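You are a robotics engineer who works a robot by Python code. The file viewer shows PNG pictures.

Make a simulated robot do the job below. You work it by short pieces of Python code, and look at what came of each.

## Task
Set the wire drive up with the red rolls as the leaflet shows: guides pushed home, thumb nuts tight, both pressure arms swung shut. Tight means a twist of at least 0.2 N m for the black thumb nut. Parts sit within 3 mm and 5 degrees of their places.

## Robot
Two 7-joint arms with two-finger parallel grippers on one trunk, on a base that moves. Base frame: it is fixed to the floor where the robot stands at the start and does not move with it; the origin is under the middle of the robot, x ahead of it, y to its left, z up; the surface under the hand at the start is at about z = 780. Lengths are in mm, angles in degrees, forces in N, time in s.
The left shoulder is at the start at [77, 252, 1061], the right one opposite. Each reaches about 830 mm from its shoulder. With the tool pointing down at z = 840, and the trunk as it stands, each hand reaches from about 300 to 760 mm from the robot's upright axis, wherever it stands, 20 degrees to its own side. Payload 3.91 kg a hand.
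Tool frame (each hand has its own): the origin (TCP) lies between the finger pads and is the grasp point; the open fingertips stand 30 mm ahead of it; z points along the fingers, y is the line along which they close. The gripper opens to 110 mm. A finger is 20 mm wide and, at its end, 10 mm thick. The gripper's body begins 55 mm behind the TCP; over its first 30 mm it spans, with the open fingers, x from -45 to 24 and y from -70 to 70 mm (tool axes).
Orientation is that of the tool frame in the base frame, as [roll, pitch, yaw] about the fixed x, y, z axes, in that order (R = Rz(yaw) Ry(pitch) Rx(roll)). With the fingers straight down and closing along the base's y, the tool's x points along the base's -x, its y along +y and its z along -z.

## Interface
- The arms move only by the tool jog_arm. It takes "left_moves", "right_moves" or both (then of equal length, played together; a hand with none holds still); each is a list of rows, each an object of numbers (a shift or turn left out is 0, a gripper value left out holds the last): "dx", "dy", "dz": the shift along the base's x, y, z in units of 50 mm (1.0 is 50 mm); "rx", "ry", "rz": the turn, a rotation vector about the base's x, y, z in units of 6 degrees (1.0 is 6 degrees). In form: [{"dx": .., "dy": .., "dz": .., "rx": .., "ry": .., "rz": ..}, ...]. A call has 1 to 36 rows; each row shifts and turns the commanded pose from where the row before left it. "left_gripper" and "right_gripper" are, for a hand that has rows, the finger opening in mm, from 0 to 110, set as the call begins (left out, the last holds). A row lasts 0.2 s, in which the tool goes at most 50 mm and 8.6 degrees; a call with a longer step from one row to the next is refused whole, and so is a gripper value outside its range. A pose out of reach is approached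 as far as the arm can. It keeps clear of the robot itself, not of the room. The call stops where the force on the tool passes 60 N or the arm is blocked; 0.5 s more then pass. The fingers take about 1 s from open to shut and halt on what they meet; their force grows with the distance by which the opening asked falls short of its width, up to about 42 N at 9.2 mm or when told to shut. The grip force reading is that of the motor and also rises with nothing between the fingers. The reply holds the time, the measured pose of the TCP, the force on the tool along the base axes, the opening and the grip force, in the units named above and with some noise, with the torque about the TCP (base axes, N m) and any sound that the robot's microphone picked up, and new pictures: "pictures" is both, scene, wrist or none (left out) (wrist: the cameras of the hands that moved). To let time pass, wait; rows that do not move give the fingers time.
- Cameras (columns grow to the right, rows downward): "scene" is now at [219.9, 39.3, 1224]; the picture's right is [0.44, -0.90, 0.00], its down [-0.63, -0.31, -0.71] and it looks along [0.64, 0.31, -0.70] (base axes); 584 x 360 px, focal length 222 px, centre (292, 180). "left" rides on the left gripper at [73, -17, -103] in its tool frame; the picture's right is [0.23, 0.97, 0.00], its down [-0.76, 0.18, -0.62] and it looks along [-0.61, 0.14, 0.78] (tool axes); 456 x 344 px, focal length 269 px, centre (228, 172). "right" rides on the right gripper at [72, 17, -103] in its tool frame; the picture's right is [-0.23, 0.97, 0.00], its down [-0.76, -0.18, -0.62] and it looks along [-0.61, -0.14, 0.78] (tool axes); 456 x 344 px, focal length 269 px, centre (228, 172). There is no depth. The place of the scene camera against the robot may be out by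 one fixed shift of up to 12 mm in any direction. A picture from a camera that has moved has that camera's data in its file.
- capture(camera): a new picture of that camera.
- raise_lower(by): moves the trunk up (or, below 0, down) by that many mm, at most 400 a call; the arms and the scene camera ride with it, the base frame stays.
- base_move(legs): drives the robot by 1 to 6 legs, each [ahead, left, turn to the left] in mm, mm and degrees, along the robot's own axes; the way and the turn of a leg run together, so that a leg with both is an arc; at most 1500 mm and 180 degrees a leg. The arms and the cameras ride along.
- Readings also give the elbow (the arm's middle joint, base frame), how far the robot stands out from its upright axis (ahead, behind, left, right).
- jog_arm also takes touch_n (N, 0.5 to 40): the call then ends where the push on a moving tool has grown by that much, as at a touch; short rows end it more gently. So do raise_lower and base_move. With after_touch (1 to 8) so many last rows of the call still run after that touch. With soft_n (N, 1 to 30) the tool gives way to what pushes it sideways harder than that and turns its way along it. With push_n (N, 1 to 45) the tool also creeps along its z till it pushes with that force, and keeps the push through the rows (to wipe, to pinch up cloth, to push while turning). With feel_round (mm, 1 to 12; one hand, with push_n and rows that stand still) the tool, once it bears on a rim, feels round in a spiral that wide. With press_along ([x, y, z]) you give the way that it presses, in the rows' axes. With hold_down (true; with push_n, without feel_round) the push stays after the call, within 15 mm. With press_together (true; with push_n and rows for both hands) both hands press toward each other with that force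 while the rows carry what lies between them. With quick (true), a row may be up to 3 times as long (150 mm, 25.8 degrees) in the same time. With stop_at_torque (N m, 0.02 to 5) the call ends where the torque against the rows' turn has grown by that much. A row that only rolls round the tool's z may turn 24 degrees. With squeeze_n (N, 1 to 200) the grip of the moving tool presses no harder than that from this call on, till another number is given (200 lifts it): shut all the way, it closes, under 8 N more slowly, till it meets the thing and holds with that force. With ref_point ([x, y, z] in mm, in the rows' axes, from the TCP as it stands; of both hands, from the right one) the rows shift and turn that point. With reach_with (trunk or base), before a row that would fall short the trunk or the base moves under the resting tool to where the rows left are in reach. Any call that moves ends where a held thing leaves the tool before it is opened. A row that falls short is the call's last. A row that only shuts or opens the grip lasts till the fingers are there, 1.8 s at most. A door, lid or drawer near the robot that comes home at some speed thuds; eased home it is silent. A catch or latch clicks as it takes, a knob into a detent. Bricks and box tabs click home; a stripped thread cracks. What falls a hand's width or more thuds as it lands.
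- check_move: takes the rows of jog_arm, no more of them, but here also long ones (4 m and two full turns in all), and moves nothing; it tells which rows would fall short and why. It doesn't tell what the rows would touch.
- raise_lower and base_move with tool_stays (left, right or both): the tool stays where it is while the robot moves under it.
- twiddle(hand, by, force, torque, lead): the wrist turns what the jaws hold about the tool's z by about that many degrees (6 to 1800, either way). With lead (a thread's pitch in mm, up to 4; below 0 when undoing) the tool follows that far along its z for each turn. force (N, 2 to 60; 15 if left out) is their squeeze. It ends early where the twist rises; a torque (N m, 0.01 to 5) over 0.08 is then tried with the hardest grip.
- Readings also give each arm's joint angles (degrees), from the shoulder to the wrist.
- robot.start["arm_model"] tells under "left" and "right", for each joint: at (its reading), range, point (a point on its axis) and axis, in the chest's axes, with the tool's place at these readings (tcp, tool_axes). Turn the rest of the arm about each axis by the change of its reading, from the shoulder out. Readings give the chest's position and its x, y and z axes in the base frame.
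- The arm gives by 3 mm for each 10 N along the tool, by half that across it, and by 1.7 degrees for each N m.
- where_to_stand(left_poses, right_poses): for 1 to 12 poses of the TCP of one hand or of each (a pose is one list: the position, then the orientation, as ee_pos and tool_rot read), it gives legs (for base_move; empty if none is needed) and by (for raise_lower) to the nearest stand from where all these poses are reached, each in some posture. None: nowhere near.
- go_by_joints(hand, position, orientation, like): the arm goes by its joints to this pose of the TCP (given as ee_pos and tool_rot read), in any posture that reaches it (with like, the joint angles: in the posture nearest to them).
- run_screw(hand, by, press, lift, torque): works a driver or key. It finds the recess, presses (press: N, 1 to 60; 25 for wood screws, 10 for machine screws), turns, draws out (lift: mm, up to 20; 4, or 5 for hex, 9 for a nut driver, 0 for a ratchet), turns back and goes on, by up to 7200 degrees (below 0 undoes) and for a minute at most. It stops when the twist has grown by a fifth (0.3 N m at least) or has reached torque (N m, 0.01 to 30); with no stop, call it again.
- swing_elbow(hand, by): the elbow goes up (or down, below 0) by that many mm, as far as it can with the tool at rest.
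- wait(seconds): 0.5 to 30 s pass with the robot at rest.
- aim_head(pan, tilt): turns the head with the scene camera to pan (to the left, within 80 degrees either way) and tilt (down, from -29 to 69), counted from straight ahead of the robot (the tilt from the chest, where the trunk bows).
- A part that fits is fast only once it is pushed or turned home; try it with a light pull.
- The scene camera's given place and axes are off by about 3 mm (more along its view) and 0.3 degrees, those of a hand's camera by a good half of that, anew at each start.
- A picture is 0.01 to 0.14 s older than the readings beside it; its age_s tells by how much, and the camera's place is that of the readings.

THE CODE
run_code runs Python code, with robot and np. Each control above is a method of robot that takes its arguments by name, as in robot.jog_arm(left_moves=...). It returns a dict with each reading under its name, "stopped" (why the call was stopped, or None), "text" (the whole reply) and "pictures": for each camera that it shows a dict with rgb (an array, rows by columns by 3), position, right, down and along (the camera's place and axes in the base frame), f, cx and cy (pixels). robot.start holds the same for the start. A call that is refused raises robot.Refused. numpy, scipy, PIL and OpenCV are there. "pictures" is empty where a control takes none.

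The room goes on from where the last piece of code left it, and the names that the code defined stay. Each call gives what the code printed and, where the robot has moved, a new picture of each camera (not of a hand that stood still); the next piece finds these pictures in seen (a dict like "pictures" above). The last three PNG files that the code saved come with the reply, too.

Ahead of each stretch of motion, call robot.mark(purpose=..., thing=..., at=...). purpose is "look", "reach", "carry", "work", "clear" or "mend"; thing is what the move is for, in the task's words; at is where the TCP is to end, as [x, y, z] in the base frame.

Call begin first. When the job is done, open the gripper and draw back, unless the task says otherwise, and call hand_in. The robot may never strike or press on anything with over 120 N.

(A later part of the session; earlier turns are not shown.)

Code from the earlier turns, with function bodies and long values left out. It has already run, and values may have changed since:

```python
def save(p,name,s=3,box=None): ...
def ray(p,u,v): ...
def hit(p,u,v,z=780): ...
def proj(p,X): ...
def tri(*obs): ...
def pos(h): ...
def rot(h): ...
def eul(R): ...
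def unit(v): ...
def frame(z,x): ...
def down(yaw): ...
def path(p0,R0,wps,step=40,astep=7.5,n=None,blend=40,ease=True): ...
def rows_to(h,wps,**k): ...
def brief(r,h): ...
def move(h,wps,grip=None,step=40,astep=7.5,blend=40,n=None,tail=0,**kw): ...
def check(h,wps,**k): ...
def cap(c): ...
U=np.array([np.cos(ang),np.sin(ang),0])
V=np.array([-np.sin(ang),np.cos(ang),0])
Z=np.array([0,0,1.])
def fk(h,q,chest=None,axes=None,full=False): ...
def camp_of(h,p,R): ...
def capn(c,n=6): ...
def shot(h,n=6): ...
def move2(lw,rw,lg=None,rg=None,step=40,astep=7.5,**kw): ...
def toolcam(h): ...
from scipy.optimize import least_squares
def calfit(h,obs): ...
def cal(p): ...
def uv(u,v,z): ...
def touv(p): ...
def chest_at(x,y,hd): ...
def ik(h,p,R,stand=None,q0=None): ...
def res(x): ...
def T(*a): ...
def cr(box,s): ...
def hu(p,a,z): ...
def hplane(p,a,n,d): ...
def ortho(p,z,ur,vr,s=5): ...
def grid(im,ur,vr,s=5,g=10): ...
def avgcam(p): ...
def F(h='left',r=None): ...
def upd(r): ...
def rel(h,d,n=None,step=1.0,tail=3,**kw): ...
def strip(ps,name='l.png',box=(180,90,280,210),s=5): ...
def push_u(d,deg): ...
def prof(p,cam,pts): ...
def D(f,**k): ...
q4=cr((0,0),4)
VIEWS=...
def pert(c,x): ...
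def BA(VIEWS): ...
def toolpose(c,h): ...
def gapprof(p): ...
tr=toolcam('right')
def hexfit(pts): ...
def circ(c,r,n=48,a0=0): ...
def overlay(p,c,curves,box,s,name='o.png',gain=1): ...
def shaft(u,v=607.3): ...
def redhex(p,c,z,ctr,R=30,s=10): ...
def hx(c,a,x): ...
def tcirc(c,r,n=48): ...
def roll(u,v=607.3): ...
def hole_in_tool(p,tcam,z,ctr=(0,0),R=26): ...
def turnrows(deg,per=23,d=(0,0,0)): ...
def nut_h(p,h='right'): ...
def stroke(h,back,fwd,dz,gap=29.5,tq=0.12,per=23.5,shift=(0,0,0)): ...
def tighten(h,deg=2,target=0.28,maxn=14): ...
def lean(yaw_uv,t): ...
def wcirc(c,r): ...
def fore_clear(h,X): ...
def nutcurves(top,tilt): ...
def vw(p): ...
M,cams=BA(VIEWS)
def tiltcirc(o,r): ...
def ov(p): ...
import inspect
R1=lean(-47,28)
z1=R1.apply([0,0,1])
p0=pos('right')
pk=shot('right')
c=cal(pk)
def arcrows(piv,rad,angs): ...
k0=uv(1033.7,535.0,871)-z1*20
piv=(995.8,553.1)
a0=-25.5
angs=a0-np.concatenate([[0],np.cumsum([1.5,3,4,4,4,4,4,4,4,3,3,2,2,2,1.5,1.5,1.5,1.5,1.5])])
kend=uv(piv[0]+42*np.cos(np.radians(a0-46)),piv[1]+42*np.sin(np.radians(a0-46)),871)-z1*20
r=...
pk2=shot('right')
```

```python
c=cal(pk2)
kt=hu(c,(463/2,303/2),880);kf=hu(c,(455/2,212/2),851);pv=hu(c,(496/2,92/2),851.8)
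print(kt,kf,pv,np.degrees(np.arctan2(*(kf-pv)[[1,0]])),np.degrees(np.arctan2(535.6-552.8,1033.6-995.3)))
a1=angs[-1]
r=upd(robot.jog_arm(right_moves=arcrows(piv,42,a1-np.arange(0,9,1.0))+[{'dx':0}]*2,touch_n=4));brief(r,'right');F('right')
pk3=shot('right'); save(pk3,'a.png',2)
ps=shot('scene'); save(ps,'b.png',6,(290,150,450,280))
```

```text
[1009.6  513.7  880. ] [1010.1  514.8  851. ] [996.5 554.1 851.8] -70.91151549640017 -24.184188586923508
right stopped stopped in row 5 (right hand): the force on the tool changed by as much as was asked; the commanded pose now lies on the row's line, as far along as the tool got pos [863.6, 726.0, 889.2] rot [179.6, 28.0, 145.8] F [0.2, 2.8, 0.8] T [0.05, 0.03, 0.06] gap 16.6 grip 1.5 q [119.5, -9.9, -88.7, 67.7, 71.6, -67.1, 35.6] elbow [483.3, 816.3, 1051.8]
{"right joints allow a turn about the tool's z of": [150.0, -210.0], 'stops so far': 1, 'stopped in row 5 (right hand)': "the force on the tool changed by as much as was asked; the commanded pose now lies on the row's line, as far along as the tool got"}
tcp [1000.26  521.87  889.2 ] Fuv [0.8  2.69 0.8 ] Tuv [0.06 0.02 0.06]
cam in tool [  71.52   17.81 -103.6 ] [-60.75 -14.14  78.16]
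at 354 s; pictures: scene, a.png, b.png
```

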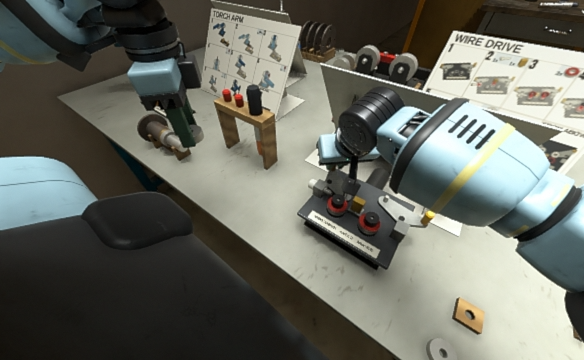

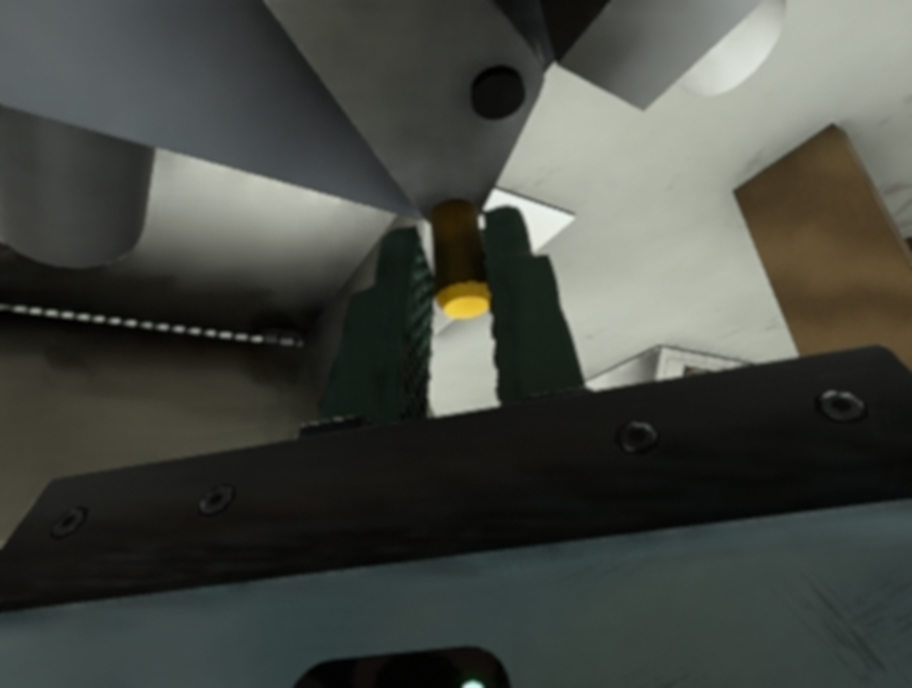

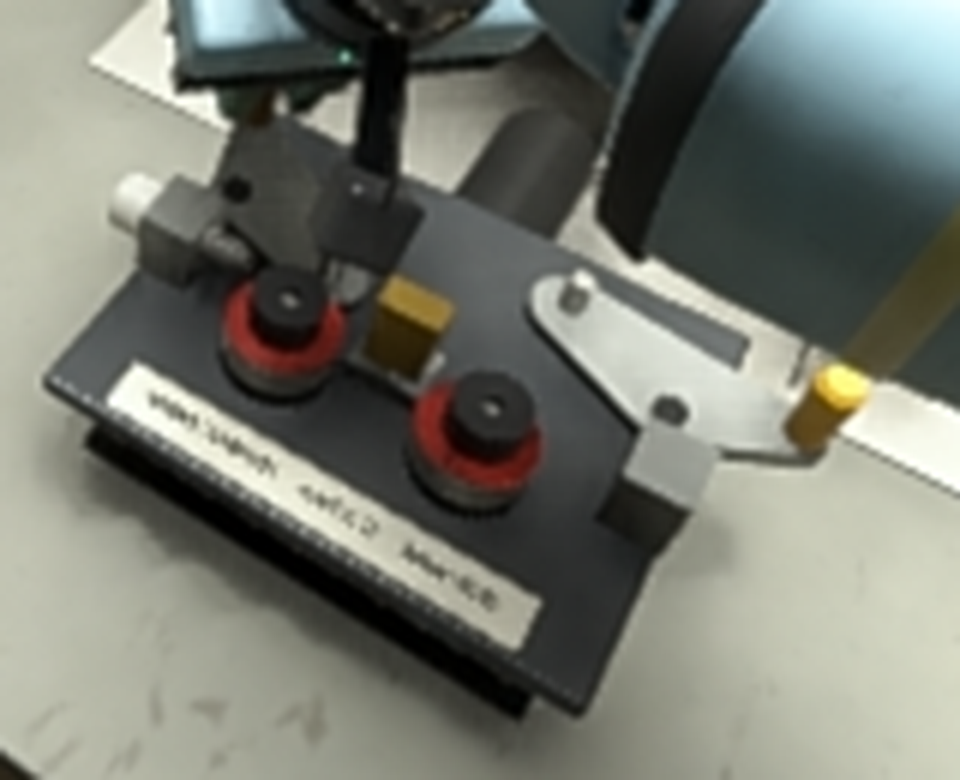

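```python
R2=lean(-120,20); z2=R2.apply([0,0,1])
k2=uv(789.1,533.8,871)-z2*20
p0=pos('right')
wps=[(p0-z1*42,None),(uv(900,550,945),lean(-83,24)),(k2-z2*45,R2)]
ck=check('right',wps+[(k2,R2),(uv(816,511,871)-z2*20,R2)])
if 'every row' in ck['text']:
    robot.mark(purpose='clear',thing='pressure arm',at=[float(x) for x in p0-z1*42])
    d=-z1*42/50
    r=upd(robot.jog_arm(right_moves=[{'dx':0}]+[dict(dx=float(d[0]*k),dy=float(d[1]*k),dz=float(d[2]*k)) for k in (.15,.35,.5)],right_gripper=24));brief(r,'right')
    robot.mark(purpose='reach',thing='pressure arm',at=[float(x) for x in k2])
    r=move('right',wps[1:],step=35,astep=7.5,tail=1)
    pk4=shot('right'); save(pk4,'a.png',2)
    ps=shot('scene'); save(ps,'b.png',6,(290,150,450,280))
```

```text
every row is in reach
right stopped None pos [847.8, 736.1, 927.2] rot [-179.8, 28.0, 145.5] F [0.0, 0.5, -0.2] T [0.01, 0.01, 0.01] gap 24.2 grip 0.0 q [122.8, -7.1, -86.1, 73.9, 72.6, -71.5, 38.5] elbow [464.3, 804.8, 1074.6]
{"right joints allow a turn about the tool's z of": [150.0, -210.0], 'stops so far': 1}
right stopped None pos [659.7, 713.4, 930.9] rot [179.6, 20.0, 72.5] F [-0.6, 0.1, -1.1] T [0.04, 0.01, -0.01] gap 24.2 grip 0.1 q [125.0, 9.9, -85.4, 93.3, 74.0, -101.8, 109.2] elbow [370.4, 782.6, 1077.9]
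{"right joints allow a turn about the tool's z of": [60.0, -280.0], 'stops so far': 1}
cam in tool [  72.47   18.01 -104.26] [-60.66 -14.3   78.2 ]
at 358 s; pictures: scene, right, a.png, b.png
```

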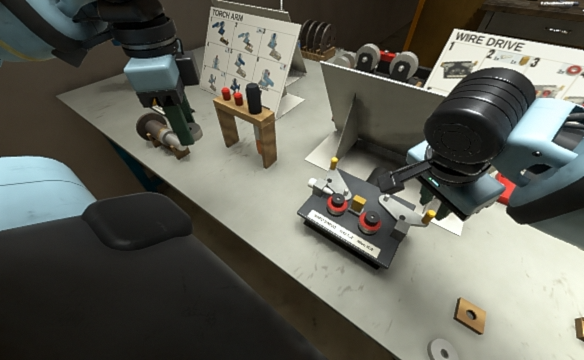

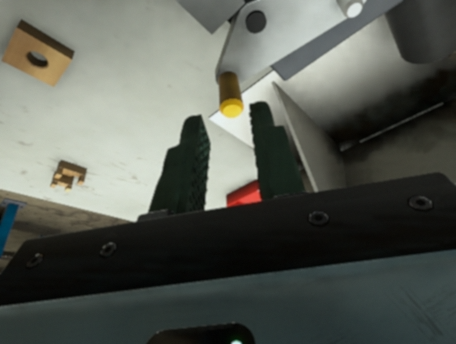

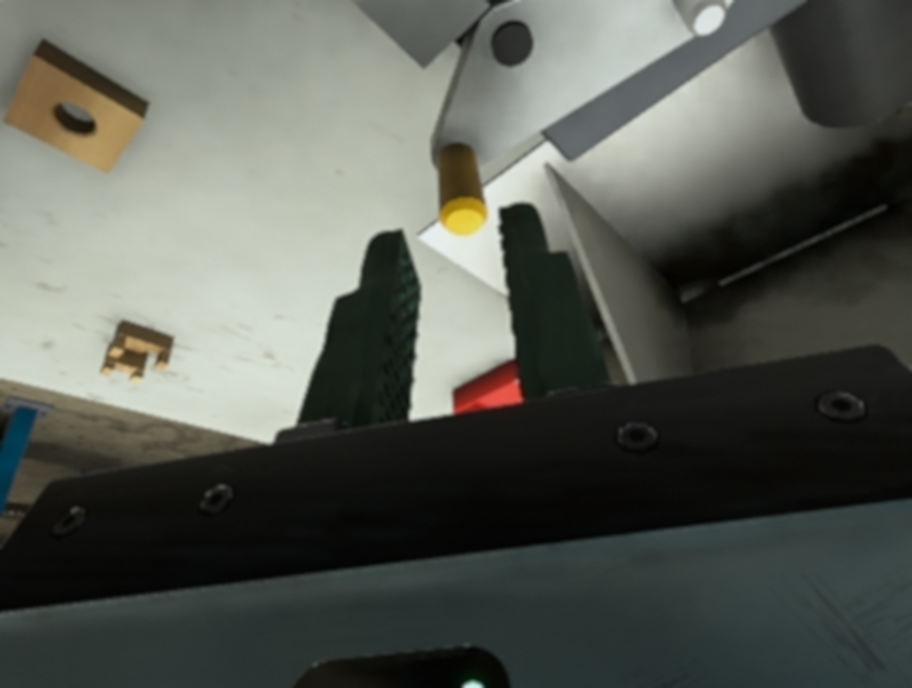

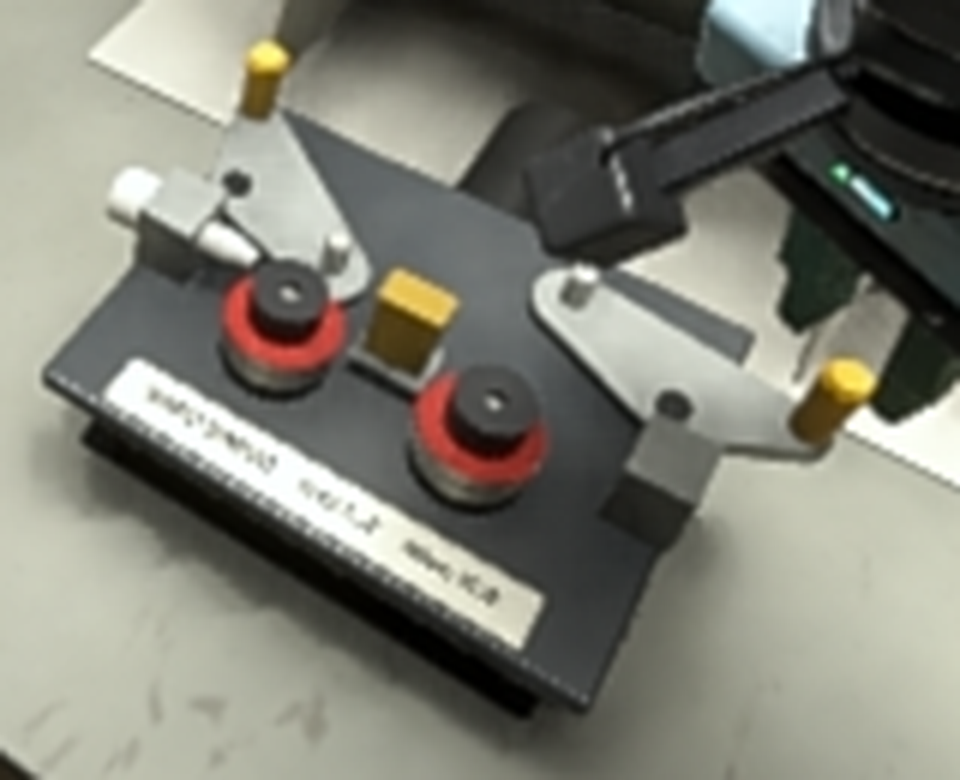

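```python
c=cal(pk4)
kt=hu(c,(463/2,220/2),880);kf=hu(c,(457/2,157/2),851);pv=hu(c,(512/2,46/2),851.8);pn=hu(c,(709/2,19/2),863.7)
print(kt,kf,pv,pn,np.degrees(np.arctan2(*(kf-pv)[[1,0]])), touv(pos('right')+z2*65))
```

```text
[788.3 533.8 880. ] [789.5 534.3 851. ] [826.8 552.  851.8] [870.9 527.3 863.7] -154.61421868681768 [787.35 534.45 869.82]
at 358 s; pictures: none, as the robot has not moved
```

```python
k2=uv(789.0,533.8,871)-z2*20
r=move('right',[(k2,R2)],step=12);F('right')
piv=(827.2,552.0);a0=205.4
angs=a0+np.concatenate([[0],np.cumsum([1.5,3,4,4,4,4,4,4,4,3,3,2,2,2,1.5,1.5,1.5,1.5,1.5,1.2,1.2,1.2,1.2,1.2,1.2])])
kend=uv(piv[0]+42*np.cos(np.radians(a0+46)),piv[1]+42*np.sin(np.radians(a0+46)),871)-z2*20
robot.mark(purpose='work',thing='pressure arm',at=[float(x) for x in kend])
if not r['stopped'] and np.linalg.norm(r['right_contact_force'])<3:
    r=upd(robot.jog_arm(right_moves=arcrows(piv,42,angs),right_gripper=16,touch_n=7));brief(r,'right');F('right')
    kk=touv(pos('right')+z2*20);print(kk,np.degrees(np.arctan2(kk[1]-piv[1],kk[0]-piv[0]))+360-a0)
pk5=shot('right'); save(pk5,'a.png',2)
ps=shot('scene'); save(ps,'b.png',6,(290,150,450,280))
```

```text
right stopped None pos [657.0, 698.8, 888.8] rot [180.0, 20.0, 72.6] F [0.3, 0.2, -0.6] T [0.01, 0.03, -0.02] gap 24.2 grip 0.0 q [122.4, 10.4, -89.2, 91.4, 71.1, -97.3, 107.9] elbow [368.3, 780.5, 1061.4]
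{"right joints allow a turn about the tool's z of": [70.0, -280.0], 'stops so far': 1}
tcp [792.67 540.03 888.8 ] Fuv [ 0.34  0.13 -0.6 ] Tuv [ 0.02  0.03 -0.02]
right stopped stopped in row 19 (right hand): the force on the tool changed by as much as was asked; the commanded pose now lies on the row's line, as far along as the tool got pos [686.8, 683.0, 889.5] rot [-179.8, 20.1, 72.5] F [-1.8, 1.5, -1.2] T [0.03, 0.0, -0.05] gap 16.5 grip 1.5 q [122.2, 4.8, -88.8, 81.8, 70.4, -96.5, 104.1] elbow [401.5, 784.7, 1060.4]
{"right joints allow a turn about the tool's z of": [80.0, -270.0], 'stops so far': 1, 'stopped in row 19 (right hand)': "the force on the tool changed by as much as was asked; the commanded pose now lies on the row's line, as far along as the tool got"}
tcp [818.35 518.16 889.5 ] Fuv [-1.43  1.85 -1.2 ] Tuv [ 0.03 -0.01 -0.05]
[814.93 512.24 870.71] 47.44909318989201
cam in tool [  71.57   17.13 -103.67] [-60.55 -14.32  78.28]
at 364 s; pictures: scene, right, a.png, b.png
```

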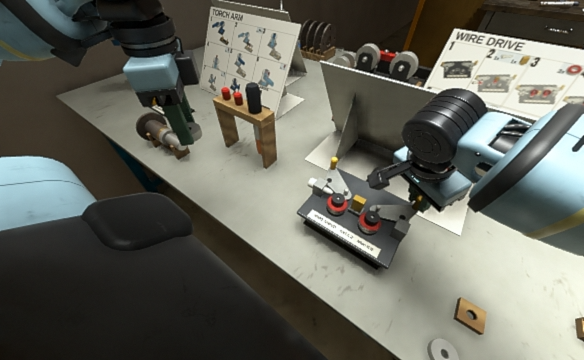

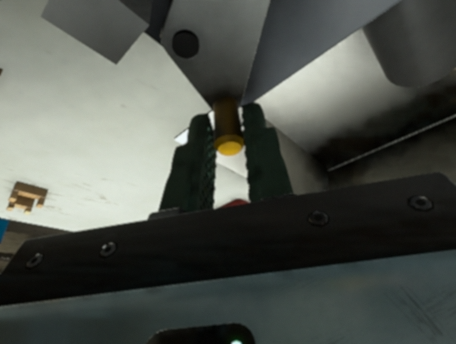

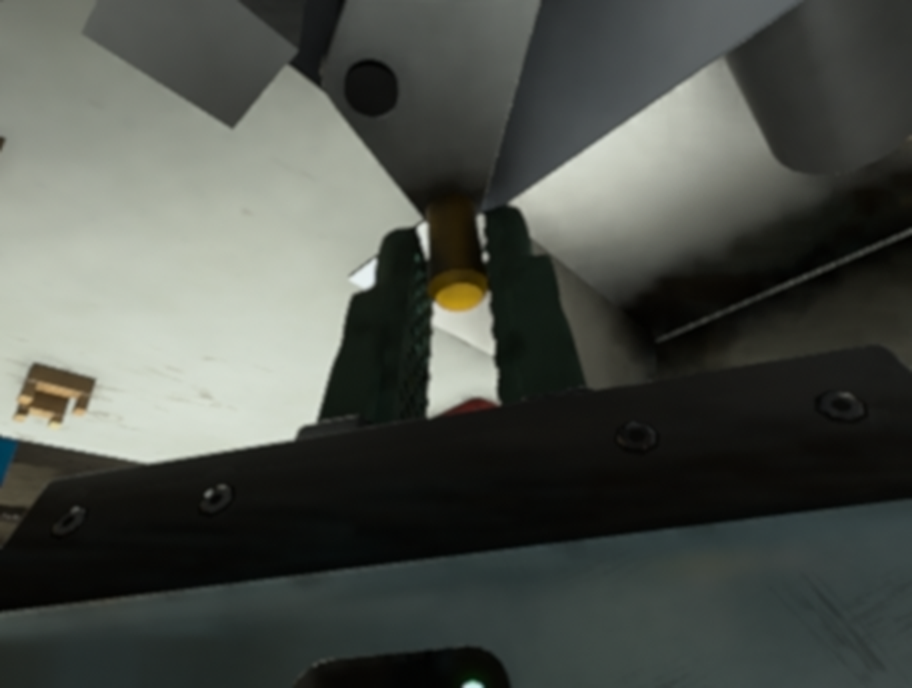

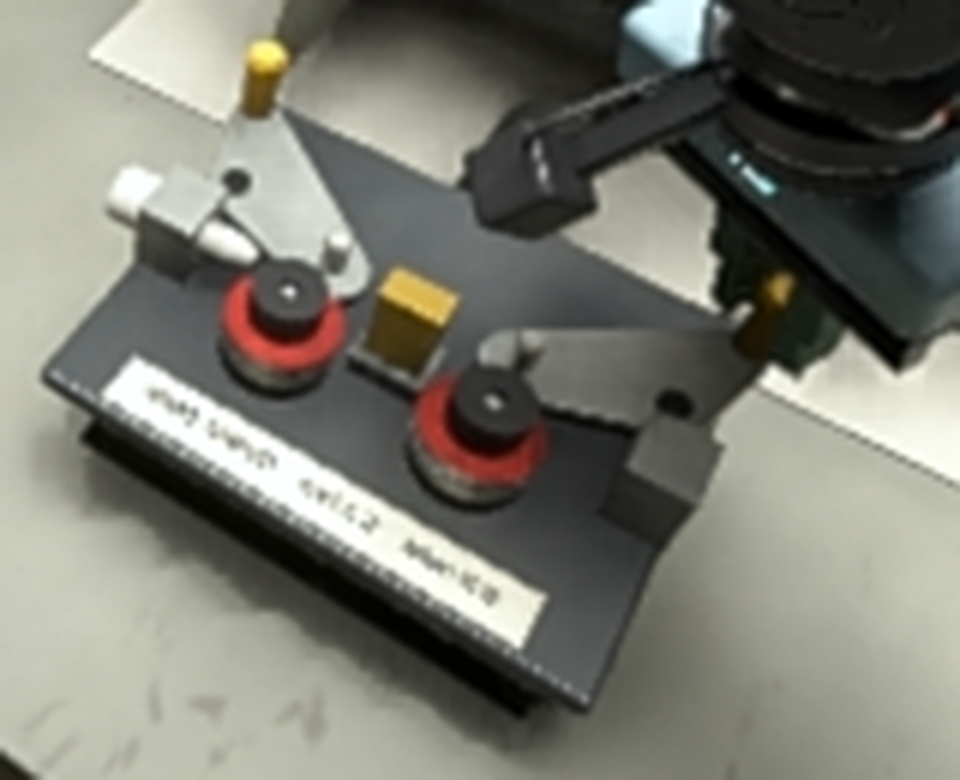

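```python
c=cal(pk5)
kt=hu(c,(459/2,293/2),880);kf=hu(c,(451/2,209/2),851);pv=hu(c,(371/2,90/2),851.8)
print(kt,kf,pv,np.degrees(np.arctan2(*(kf-pv)[[1,0]])))
RA=lean(-105,0)
gA=uv(687,711.1,813)
p0=pos('right')
wps=[(p0-z2*42,None),(uv(750,650,925),lean(-110,7)),(gA+Z*45,RA)]
ck=check('right',wps+[(gA,RA),(gA+Z*100,RA),(uv(876,567,965),RA),(uv(876,567,884),RA)])
if 'every row' in ck['text']:
    robot.mark(purpose='clear',thing='pressure arm',at=[float(x) for x in p0-z2*42])
    d=-z2*42/50
    r=upd(robot.jog_arm(right_moves=[{'dx':0}]+[dict(dx=float(d[0]*k),dy=float(d[1]*k),dz=float(d[2]*k)) for k in (.15,.35,.5)],right_gripper=26));brief(r,'right')
    robot.mark(purpose='reach',thing='pressure roll',at=[float(x) for x in gA])
    r=move('right',wps[1:],grip=56,step=35,astep=7.5,tail=1)
    pA=shot('right'); save(pA,'a.png',2)
    ps=shot('scene'); save(ps,'b.png',6,(290,150,450,280))
```

```text
[815.3 513.6 880. ] [815.8 514.1 851. ] [828.1 553.3 851.8] -107.42057988962888
every row is in reach
right stopped None pos [692.0, 695.9, 928.7] rot [-179.8, 20.0, 72.5] F [-0.1, -0.4, -0.2] T [0.05, -0.02, 0.01] gap 25.8 grip 0.1 q [125.1, 3.9, -85.7, 83.0, 72.9, -100.7, 105.0] elbow [406.1, 787.1, 1079.3]
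{"right joints allow a turn about the tool's z of": [70.0, -270.0], 'stops so far': 1}
right stopped None pos [515.7, 843.1, 858.2] rot [-179.7, 0.2, 87.5] F [-0.2, -1.0, -0.6] T [0.01, 0.01, 0.01] gap 55.6 grip 0.1 q [115.5, 37.8, -85.7, 130.2, 85.8, -93.8, 105.4] elbow [212.9, 802.2, 1027.5]
{"right joints allow a turn about the tool's z of": [70.0, -270.0], 'stops so far': 1}
cam in tool [  71.92   18.13 -103.05] [-60.51 -13.97  78.39]
at 368 s; pictures: scene, right, a.png, b.png
```

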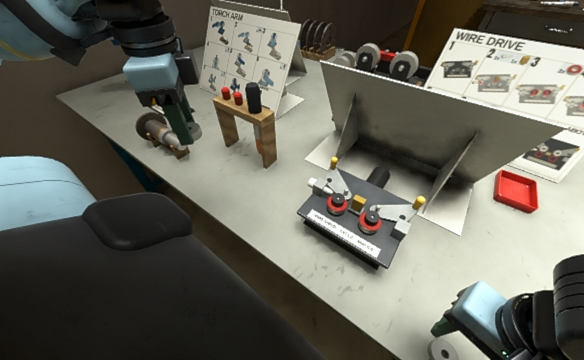

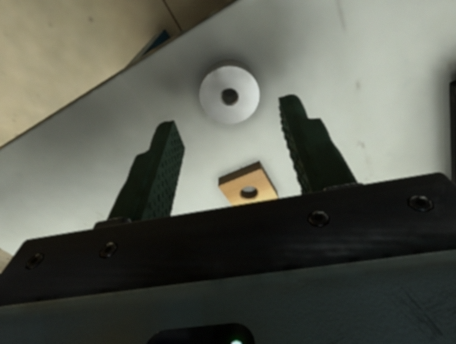

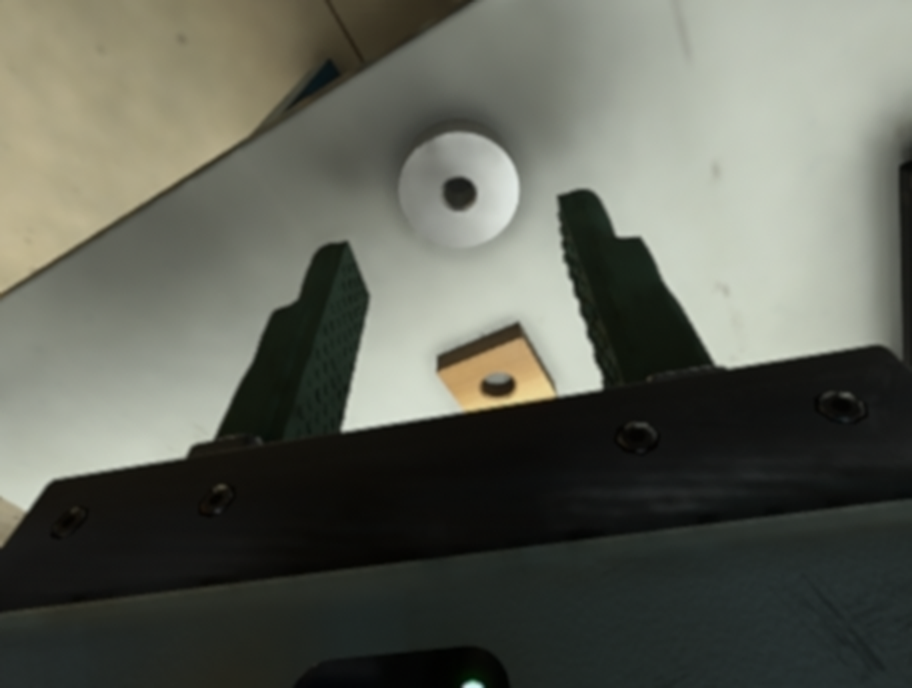

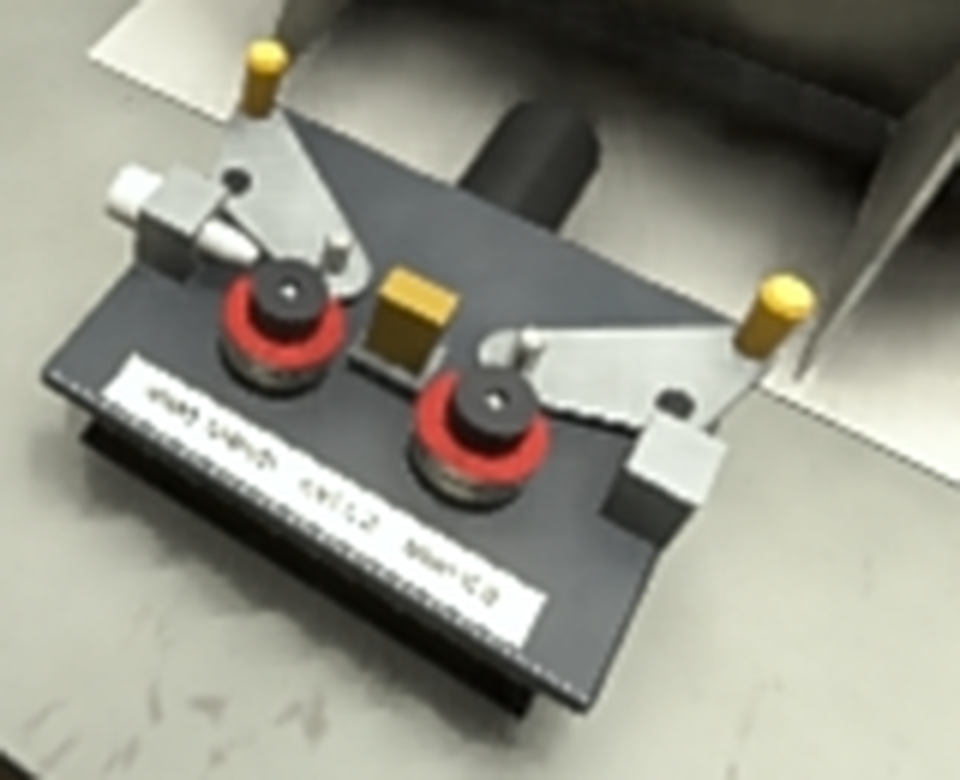

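```python
c=cal(pA)
cA=hit(c,459.7/2,193.3/2,792);print(touv(cA),touv(pos('right')),rot('right').inv().apply(cA-pos('right')))
overlay(pA,c,[circ(cA,20),circ(cA,5.5),circ(cA-Z*12,20)],(180,45,280,145),8,'a.png')
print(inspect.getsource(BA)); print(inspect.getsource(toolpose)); print(VIEWS[-1][1] if isinstance(VIEWS,list) else list(VIEWS.keys()))
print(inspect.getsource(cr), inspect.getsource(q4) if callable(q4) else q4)
```

```text
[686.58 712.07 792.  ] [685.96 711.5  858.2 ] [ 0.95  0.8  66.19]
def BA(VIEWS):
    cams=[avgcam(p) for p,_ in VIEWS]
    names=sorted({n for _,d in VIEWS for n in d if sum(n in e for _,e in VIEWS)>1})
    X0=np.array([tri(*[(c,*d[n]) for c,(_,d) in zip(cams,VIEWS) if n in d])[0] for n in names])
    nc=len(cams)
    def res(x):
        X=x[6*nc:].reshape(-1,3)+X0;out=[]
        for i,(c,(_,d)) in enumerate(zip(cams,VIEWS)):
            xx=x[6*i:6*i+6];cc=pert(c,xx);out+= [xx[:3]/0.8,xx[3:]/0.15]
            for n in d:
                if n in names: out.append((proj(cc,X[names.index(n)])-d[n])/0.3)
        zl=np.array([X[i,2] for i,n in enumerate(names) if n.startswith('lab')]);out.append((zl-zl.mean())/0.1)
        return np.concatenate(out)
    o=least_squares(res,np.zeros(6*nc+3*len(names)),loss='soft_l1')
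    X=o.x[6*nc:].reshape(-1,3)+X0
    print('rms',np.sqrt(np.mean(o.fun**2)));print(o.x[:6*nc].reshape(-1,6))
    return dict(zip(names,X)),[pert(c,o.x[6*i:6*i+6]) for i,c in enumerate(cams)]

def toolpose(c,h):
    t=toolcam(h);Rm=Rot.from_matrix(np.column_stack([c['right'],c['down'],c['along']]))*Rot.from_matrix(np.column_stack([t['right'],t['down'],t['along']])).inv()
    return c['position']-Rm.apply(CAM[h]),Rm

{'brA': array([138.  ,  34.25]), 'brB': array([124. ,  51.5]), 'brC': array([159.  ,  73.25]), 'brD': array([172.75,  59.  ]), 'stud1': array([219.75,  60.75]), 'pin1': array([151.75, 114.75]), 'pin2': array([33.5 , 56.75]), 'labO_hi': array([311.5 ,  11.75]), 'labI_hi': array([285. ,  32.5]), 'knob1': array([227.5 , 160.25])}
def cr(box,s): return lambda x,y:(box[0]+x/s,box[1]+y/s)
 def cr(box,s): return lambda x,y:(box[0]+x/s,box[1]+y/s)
at 368 s; pictures: a.png
```

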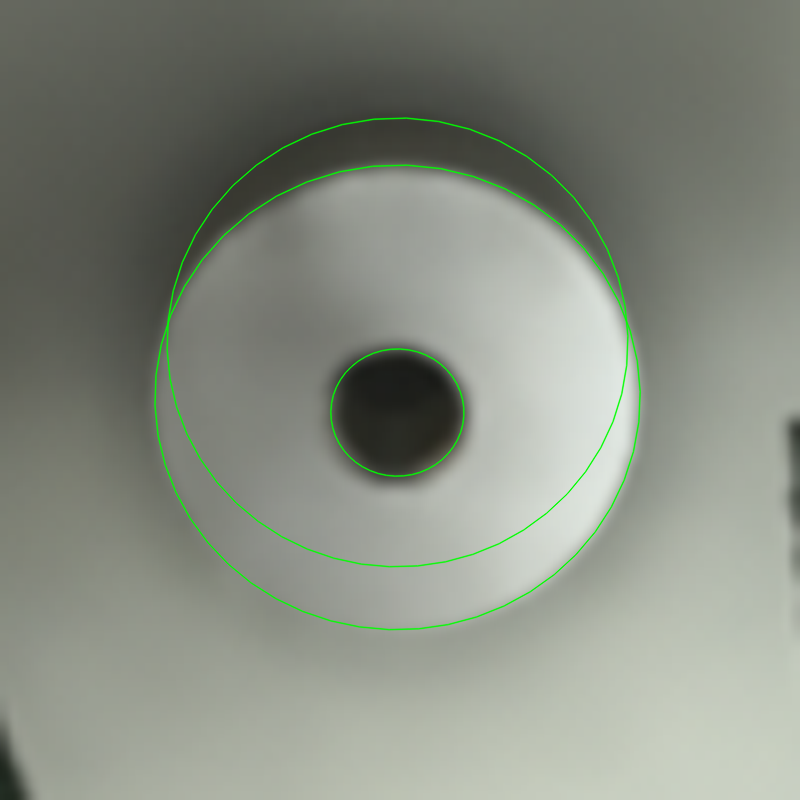

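```python
p0=pos('right')
t=p0+rot('right').apply([0,0.8,0]);t[2]=813
r=move('right',[(t,None)],grip=50,step=14,tail=1);F('right')
r=upd(robot.jog_arm(right_moves=[{'dx':0}]*2,right_gripper=0));brief(r,'right');F('right')
pA2=shot('right')
overlay(pA2,tr,[tcirc((0.6,0,21),20),tcirc((0.6,0,21),5.8)],(170,70,290,190),7,'a.png')
```

```text
right stopped None pos [517.3, 843.5, 813.3] rot [-179.7, 0.2, 87.5] F [-0.1, -0.2, 0.6] T [0.03, 0.0, -0.01] gap 49.6 grip 0.1 q [110.7, 37.6, -89.2, 129.0, 78.7, -91.1, 104.6] elbow [211.9, 809.4, 1002.2]
{"right joints allow a turn about the tool's z of": [70.0, -280.0], 'stops so far': 1}
tcp [687.6  711.54 813.3 ] Fuv [-0.14 -0.17  0.6 ] Tuv [ 0.03 -0.01 -0.01]
right stopped None pos [517.1, 843.5, 813.2] rot [-179.7, 0.2, 87.5] F [0.1, -0.1, 0.3] T [0.02, 0.0, -0.02] gap 39.0 grip 42.0 q [110.6, 37.7, -89.2, 129.0, 78.7, -91.1, 104.6] elbow [211.9, 809.4, 1002.2]
{'left_mean force': [0.03, -0.16, -1.32], 'right_mean force': [-0.14, 0.17, 0.11], "right joints allow a turn about the tool's z of": [70.0, -280.0], 'stops so far': 1}
tcp [687.41 711.58 813.2 ] Fuv [-0.1   0.2   0.11] Tuv [ 0.02 -0.   -0.02]
cam in tool [  71.12   18.05 -104.34] [-60.72 -14.15  78.19]
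at 370 s; pictures: scene, right, a.png
```

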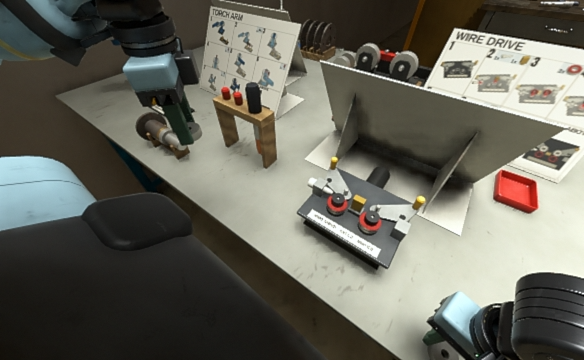

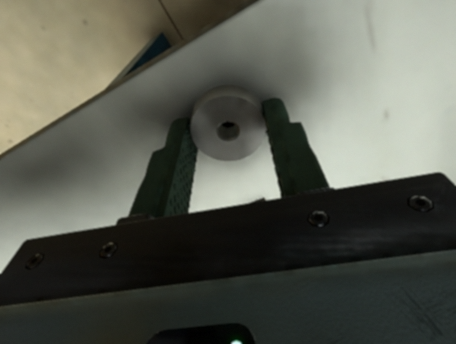

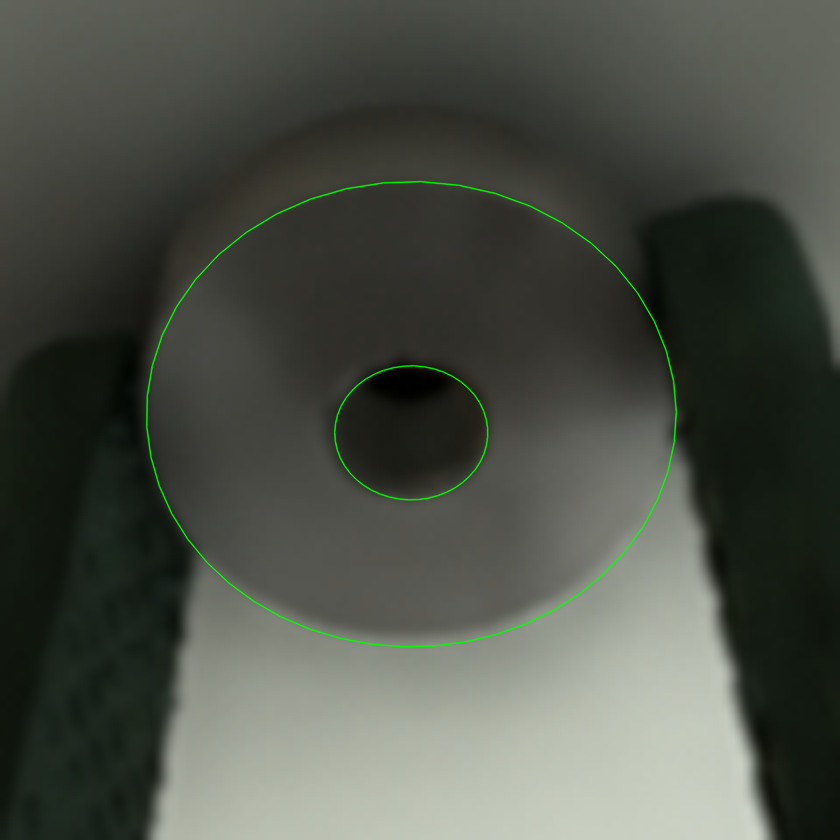

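```python
offA=np.array([1.2,-0.2,0])
seatA=uv(875.7,566.8,884)-RA.apply(offA)
robot.mark(purpose='carry',thing='pressure roll',at=[float(x) for x in seatA])
p0=pos('right')
r=move('right',[(p0+Z*45,RA),(uv(770,650,955),RA),(seatA+Z*82,RA)],step=35,tail=1)
pA3=shot('right');save(pA3,'a.png',4,(100,0,360,200))
```

```text
right stopped None pos [732.0, 741.2, 965.7] rot [179.9, -0.2, 87.5] F [-0.4, -0.3, -0.8] T [0.0, 0.0, 0.01] gap 39.0 grip 41.8 q [127.7, -1.1, -81.2, 72.6, 93.0, -99.8, 87.8] elbow [432.4, 797.3, 1100.6]
{"right joints allow a turn about the tool's z of": [80.0, -260.0], 'stops so far': 1}
cam in tool [  72.54   18.55 -105.12] [-60.73 -14.13  78.18]
at 373 s; pictures: scene, right, a.png
```

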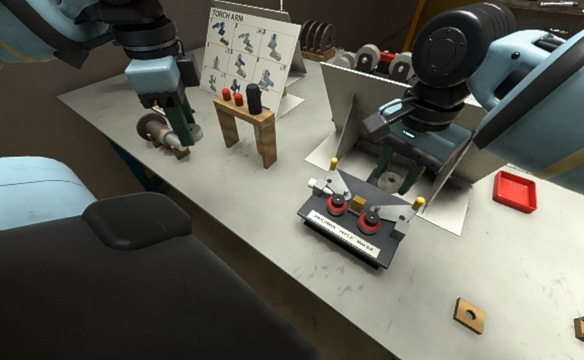

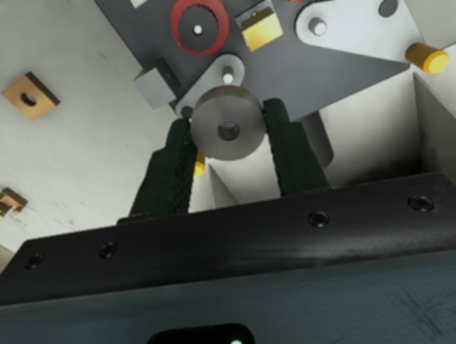

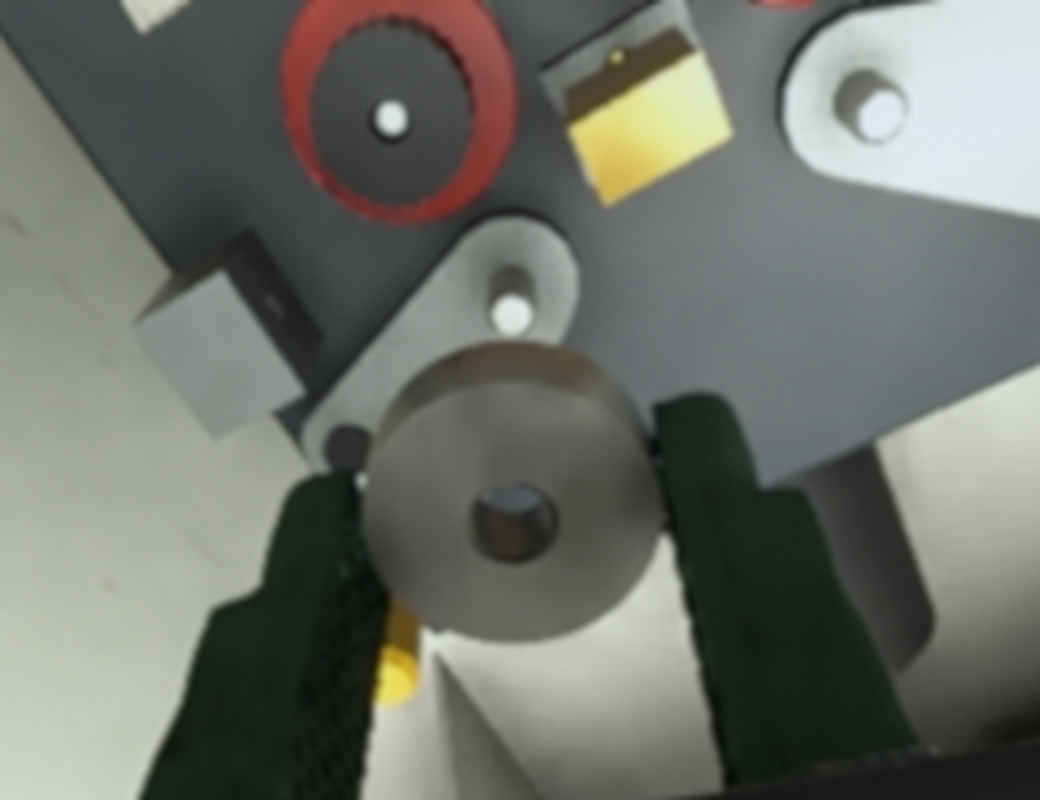

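```python
g=cr((100,0,360,200),4)
obs={'stud2':g(392,118),'brA':g(568,128),'brB':g(608,208),'brC':g(734,134),'brD':g(696,54),'outA':g(222,269),'outB':g(136,324),'outC':g(215,439),'outD':g(306,391),'labI_low':g(143,35),'piv2':g(350,450),'piv1':(388.5,7.5)}
def fitcam(p,obs):
    c0=avgcam(p)
    def res(x):
        cc=pert(c0,x)
        return np.concatenate([x[:3]/0.8,x[3:]/0.15]+[(proj(cc,M[n])-np.array(o))/0.4 for n,o in obs.items()])
    o=least_squares(res,np.zeros(6),loss='soft_l1');c=pert(c0,o.x);print('pert',o.x)
    for n,ob in obs.items(): print(n,(proj(c,M[n])-np.array(ob)).round(2),end='; ')
    print();return c
c=fitcam(pA3,obs)
P2=hit(c,*g(512,315),863.6);P1=hit(c,*g(880,117),863.6)
print('pin2',touv(P2),'pin1',touv(P1))
tp,tR=toolpose(c,'right');print('tcp fit',touv(tp),'read',touv(pos('right')))
def hit_t(t,u,v,z):
    d=t['along']+t['right']*(u-t['cx'])/t['f']+t['down']*(v-t['cy'])/t['f'];return t['position']+d*(z-t['position'][2])/d[2]
bore=hit(tr,*g(514.5,523),21);print('bore in tool',bore)
bw=tp+tR.apply(bore+np.array([0,0,12]));print('bore bottom',touv(bw),'corr',touv(P2)-touv(bw))
overlay(pA3,c,[circ(P2,4),circ(P2-Z*12.5,5),circ(P1,4),circ(P1-Z*12.5,5),circ(uv(875.7,607.2,863),20),tp+tR.apply(tcirc(bore,20)),tp+tR.apply(tcirc(bore,5.6)),tp+tR.apply(tcirc(bore+np.array([0,0,12]),20))],(160,0,340,170),6,'a.png')
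```

```text
pert [-0.14  0.48  0.52 -0.04  0.01  0.22]
stud2 [ 0.06 -0.28]; brA [-0.28 -0.05]; brB [-0.53 -0.5 ]; brC [-0.43  0.85]; brD [ 0.44 -0.84]; outA [ 0.14 -0.09]; outB [-1.28  0.83]; outC [0.05 0.34]; outD [0.44 0.13]; labI_low [0.5  0.06]; piv2 [-0.04 -0.  ]; piv1 [0.12 0.  ]; 
pin2 [875.94 565.87 863.6 ] pin1 [948.18 566.36 863.6 ]
tcp fit [876.22 565.39 966.58] read [875.07 565.2  965.7 ]
bore in tool [ 1.37  0.03 21.  ]
bore bottom [876.67 566.77 933.59] corr [ -0.73  -0.9  -69.99]
at 373 s; pictures: a.png
```

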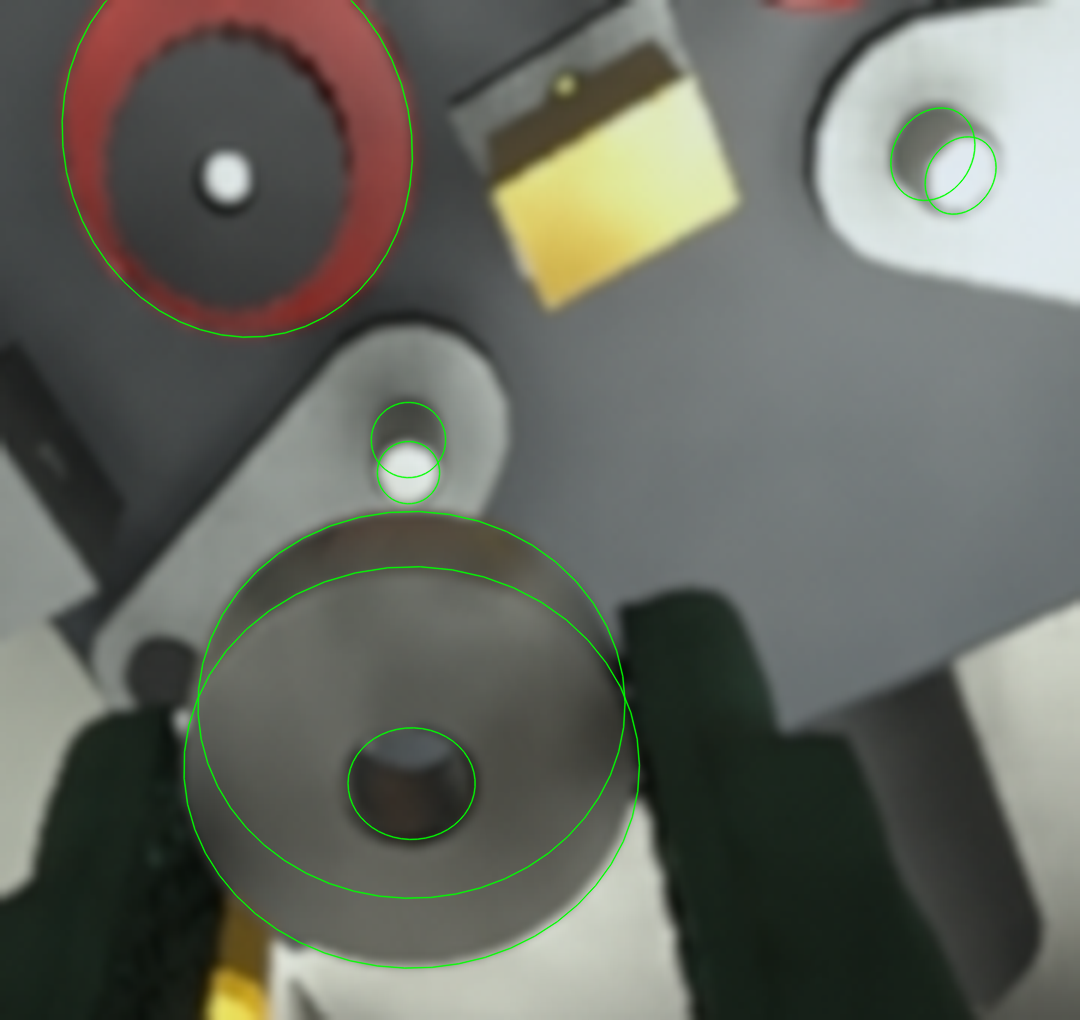

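```python
p0=pos('right')
r=move('right',[(p0-0.7*U-0.8*V-Z*65,None)],step=14,tail=1);F('right')
pA4=shot('right');save(pA4,'a.png',2)
c=avgcam(pA4)
M['p1s']=P1;M['p2s']=P2
for n in ('stud2','brA','brB','brC','brD','outA','outB','outC','outD','piv2','p1s','piv1'): print(n,(proj(c,M[n])*2).round(0))
```

```text
right stopped None pos [732.2, 740.5, 901.0] rot [179.9, -0.2, 87.5] F [-1.2, 0.4, -2.3] T [-0.02, -0.01, -0.03] gap 39.0 grip 41.6 q [121.4, -0.2, -84.4, 74.7, 88.1, -95.2, 88.2] elbow [430.2, 789.4, 1064.5]
{"right joints allow a turn about the tool's z of": [80.0, -260.0], 'stops so far': 1}
tcp [875.12 564.47 901.  ] Fuv [-1.08  0.65 -2.3 ] Tuv [-0.02 -0.01 -0.03]
cam in tool [  71.19   17.51 -103.72] [-60.73 -14.22  78.17]
stud2 [370. 110.]
brA [496. 119.]
brB [523. 171.]
brC [615. 125.]
brD [593.  65.]
outA [259. 206.]
outB [199. 243.]
outC [261. 310.]
outD [320. 281.]
piv2 [353. 306.]
p1s [713. 104.]
piv1 [903.  42.]
at 374 s; pictures: scene, right, a.png
```

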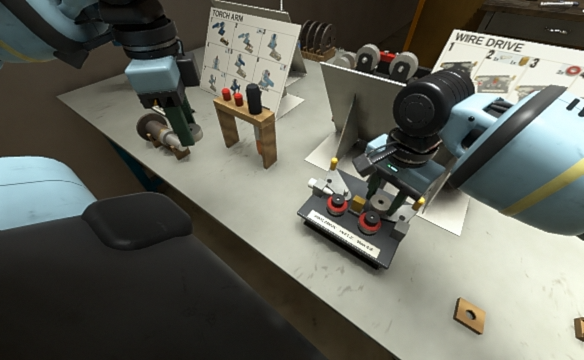

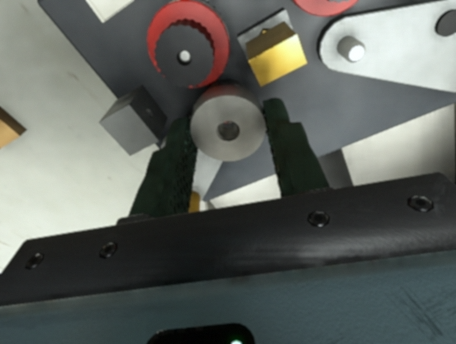

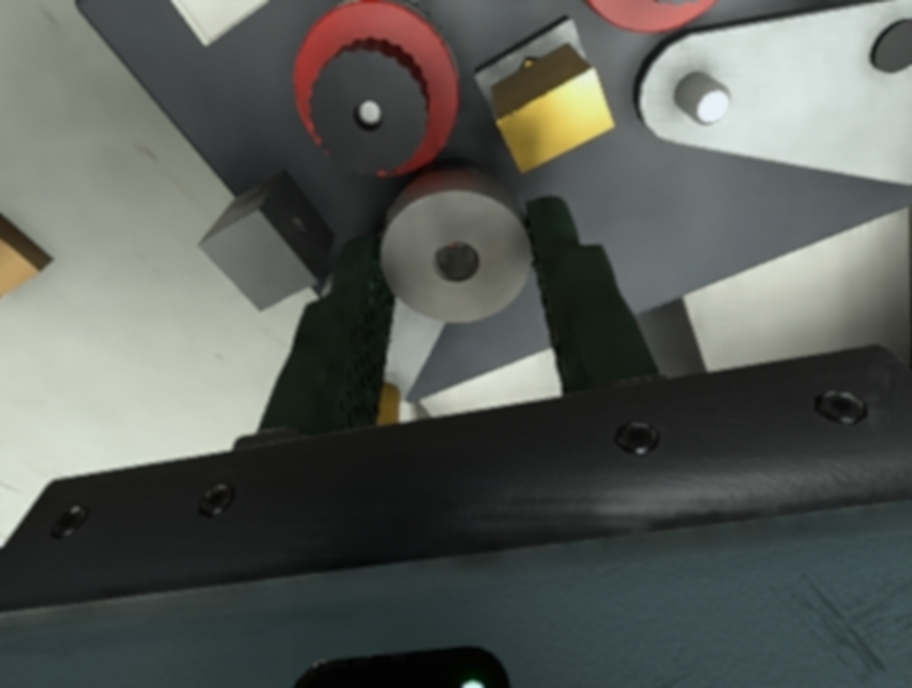

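```python
h2=lambda x,y:(x/2,y/2)
obs={'stud2':h2(369.5,112),'brA':h2(496,121),'brB':h2(521,173),'brC':h2(615,127),'brD':h2(594,66),'outA':h2(259,208),'outB':h2(199,245),'outC':h2(260,311),'labI_low':h2(205,46),'p1s':h2(713,107)}
c=fitcam(pA4,obs)
tp,tR=toolpose(c,'right');print('tcp fit',touv(tp),'read',touv(pos('right')))
bw=tp+tR.apply(bore+np.array([0,0,12]));print('bore bottom',touv(bw),'corr',touv(P2)-touv(bw))
```

```text
pert [-0.01  0.36 -0.52 -0.04 -0.03  0.08]
stud2 [ 0.19 -0.35]; brA [-0.25 -0.03]; brB [0.83 0.01]; brC [ 0.04 -0.01]; brD [-0.57  0.53]; outA [-0.53 -0.16]; outB [-0.19 -0.44]; outC [0.12 0.4 ]; labI_low [0.32 0.85]; p1s [ 0.15 -0.4 ]; 
tcp fit [875.55 564.11 900.14] read [875.12 564.47 901.  ]
bore bottom [876.02 565.48 867.14] corr [-0.08  0.38 -3.54]
at 374 s; pictures: none, as the robot has not moved
```

```python
r=rel('right',-Z*21+0.3*V,step=1.2,tail=0,touch_n=5)
pA5=shot('right');save(pA5,'a.png',5,(140,20,340,190))
```

```text
right stopped stopped in row 18 (right hand): the force on the tool changed by as much as was asked; the commanded pose now lies on the row's line, as far along as the tool got pos [733.3, 739.9, 883.3] rot [-180.0, -0.2, 87.5] F [0.2, 1.2, -0.3] T [0.02, 0.04, -0.01] gap 39.0 grip 42.4 q [121.2, -0.2, -86.4, 74.7, 88.2, -93.2, 88.2] elbow [430.3, 794.1, 1055.3]
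{"right joints allow a turn about the tool's z of": [80.0, -260.0], 'stops so far': 1, 'stopped in row 18 (right hand)': "the force on the tool changed by as much as was asked; the commanded pose now lies on the row's line, as far along as the tool got"}
tcp [876.06 563.65 883.3 ] Fuv [ 0.45  1.13 -0.3 ] Tuv [ 0.03  0.03 -0.01]
cam in tool [  71.66   16.61 -105.55] [-60.76 -14.17  78.16]
at 378 s; pictures: scene, right, a.png
```

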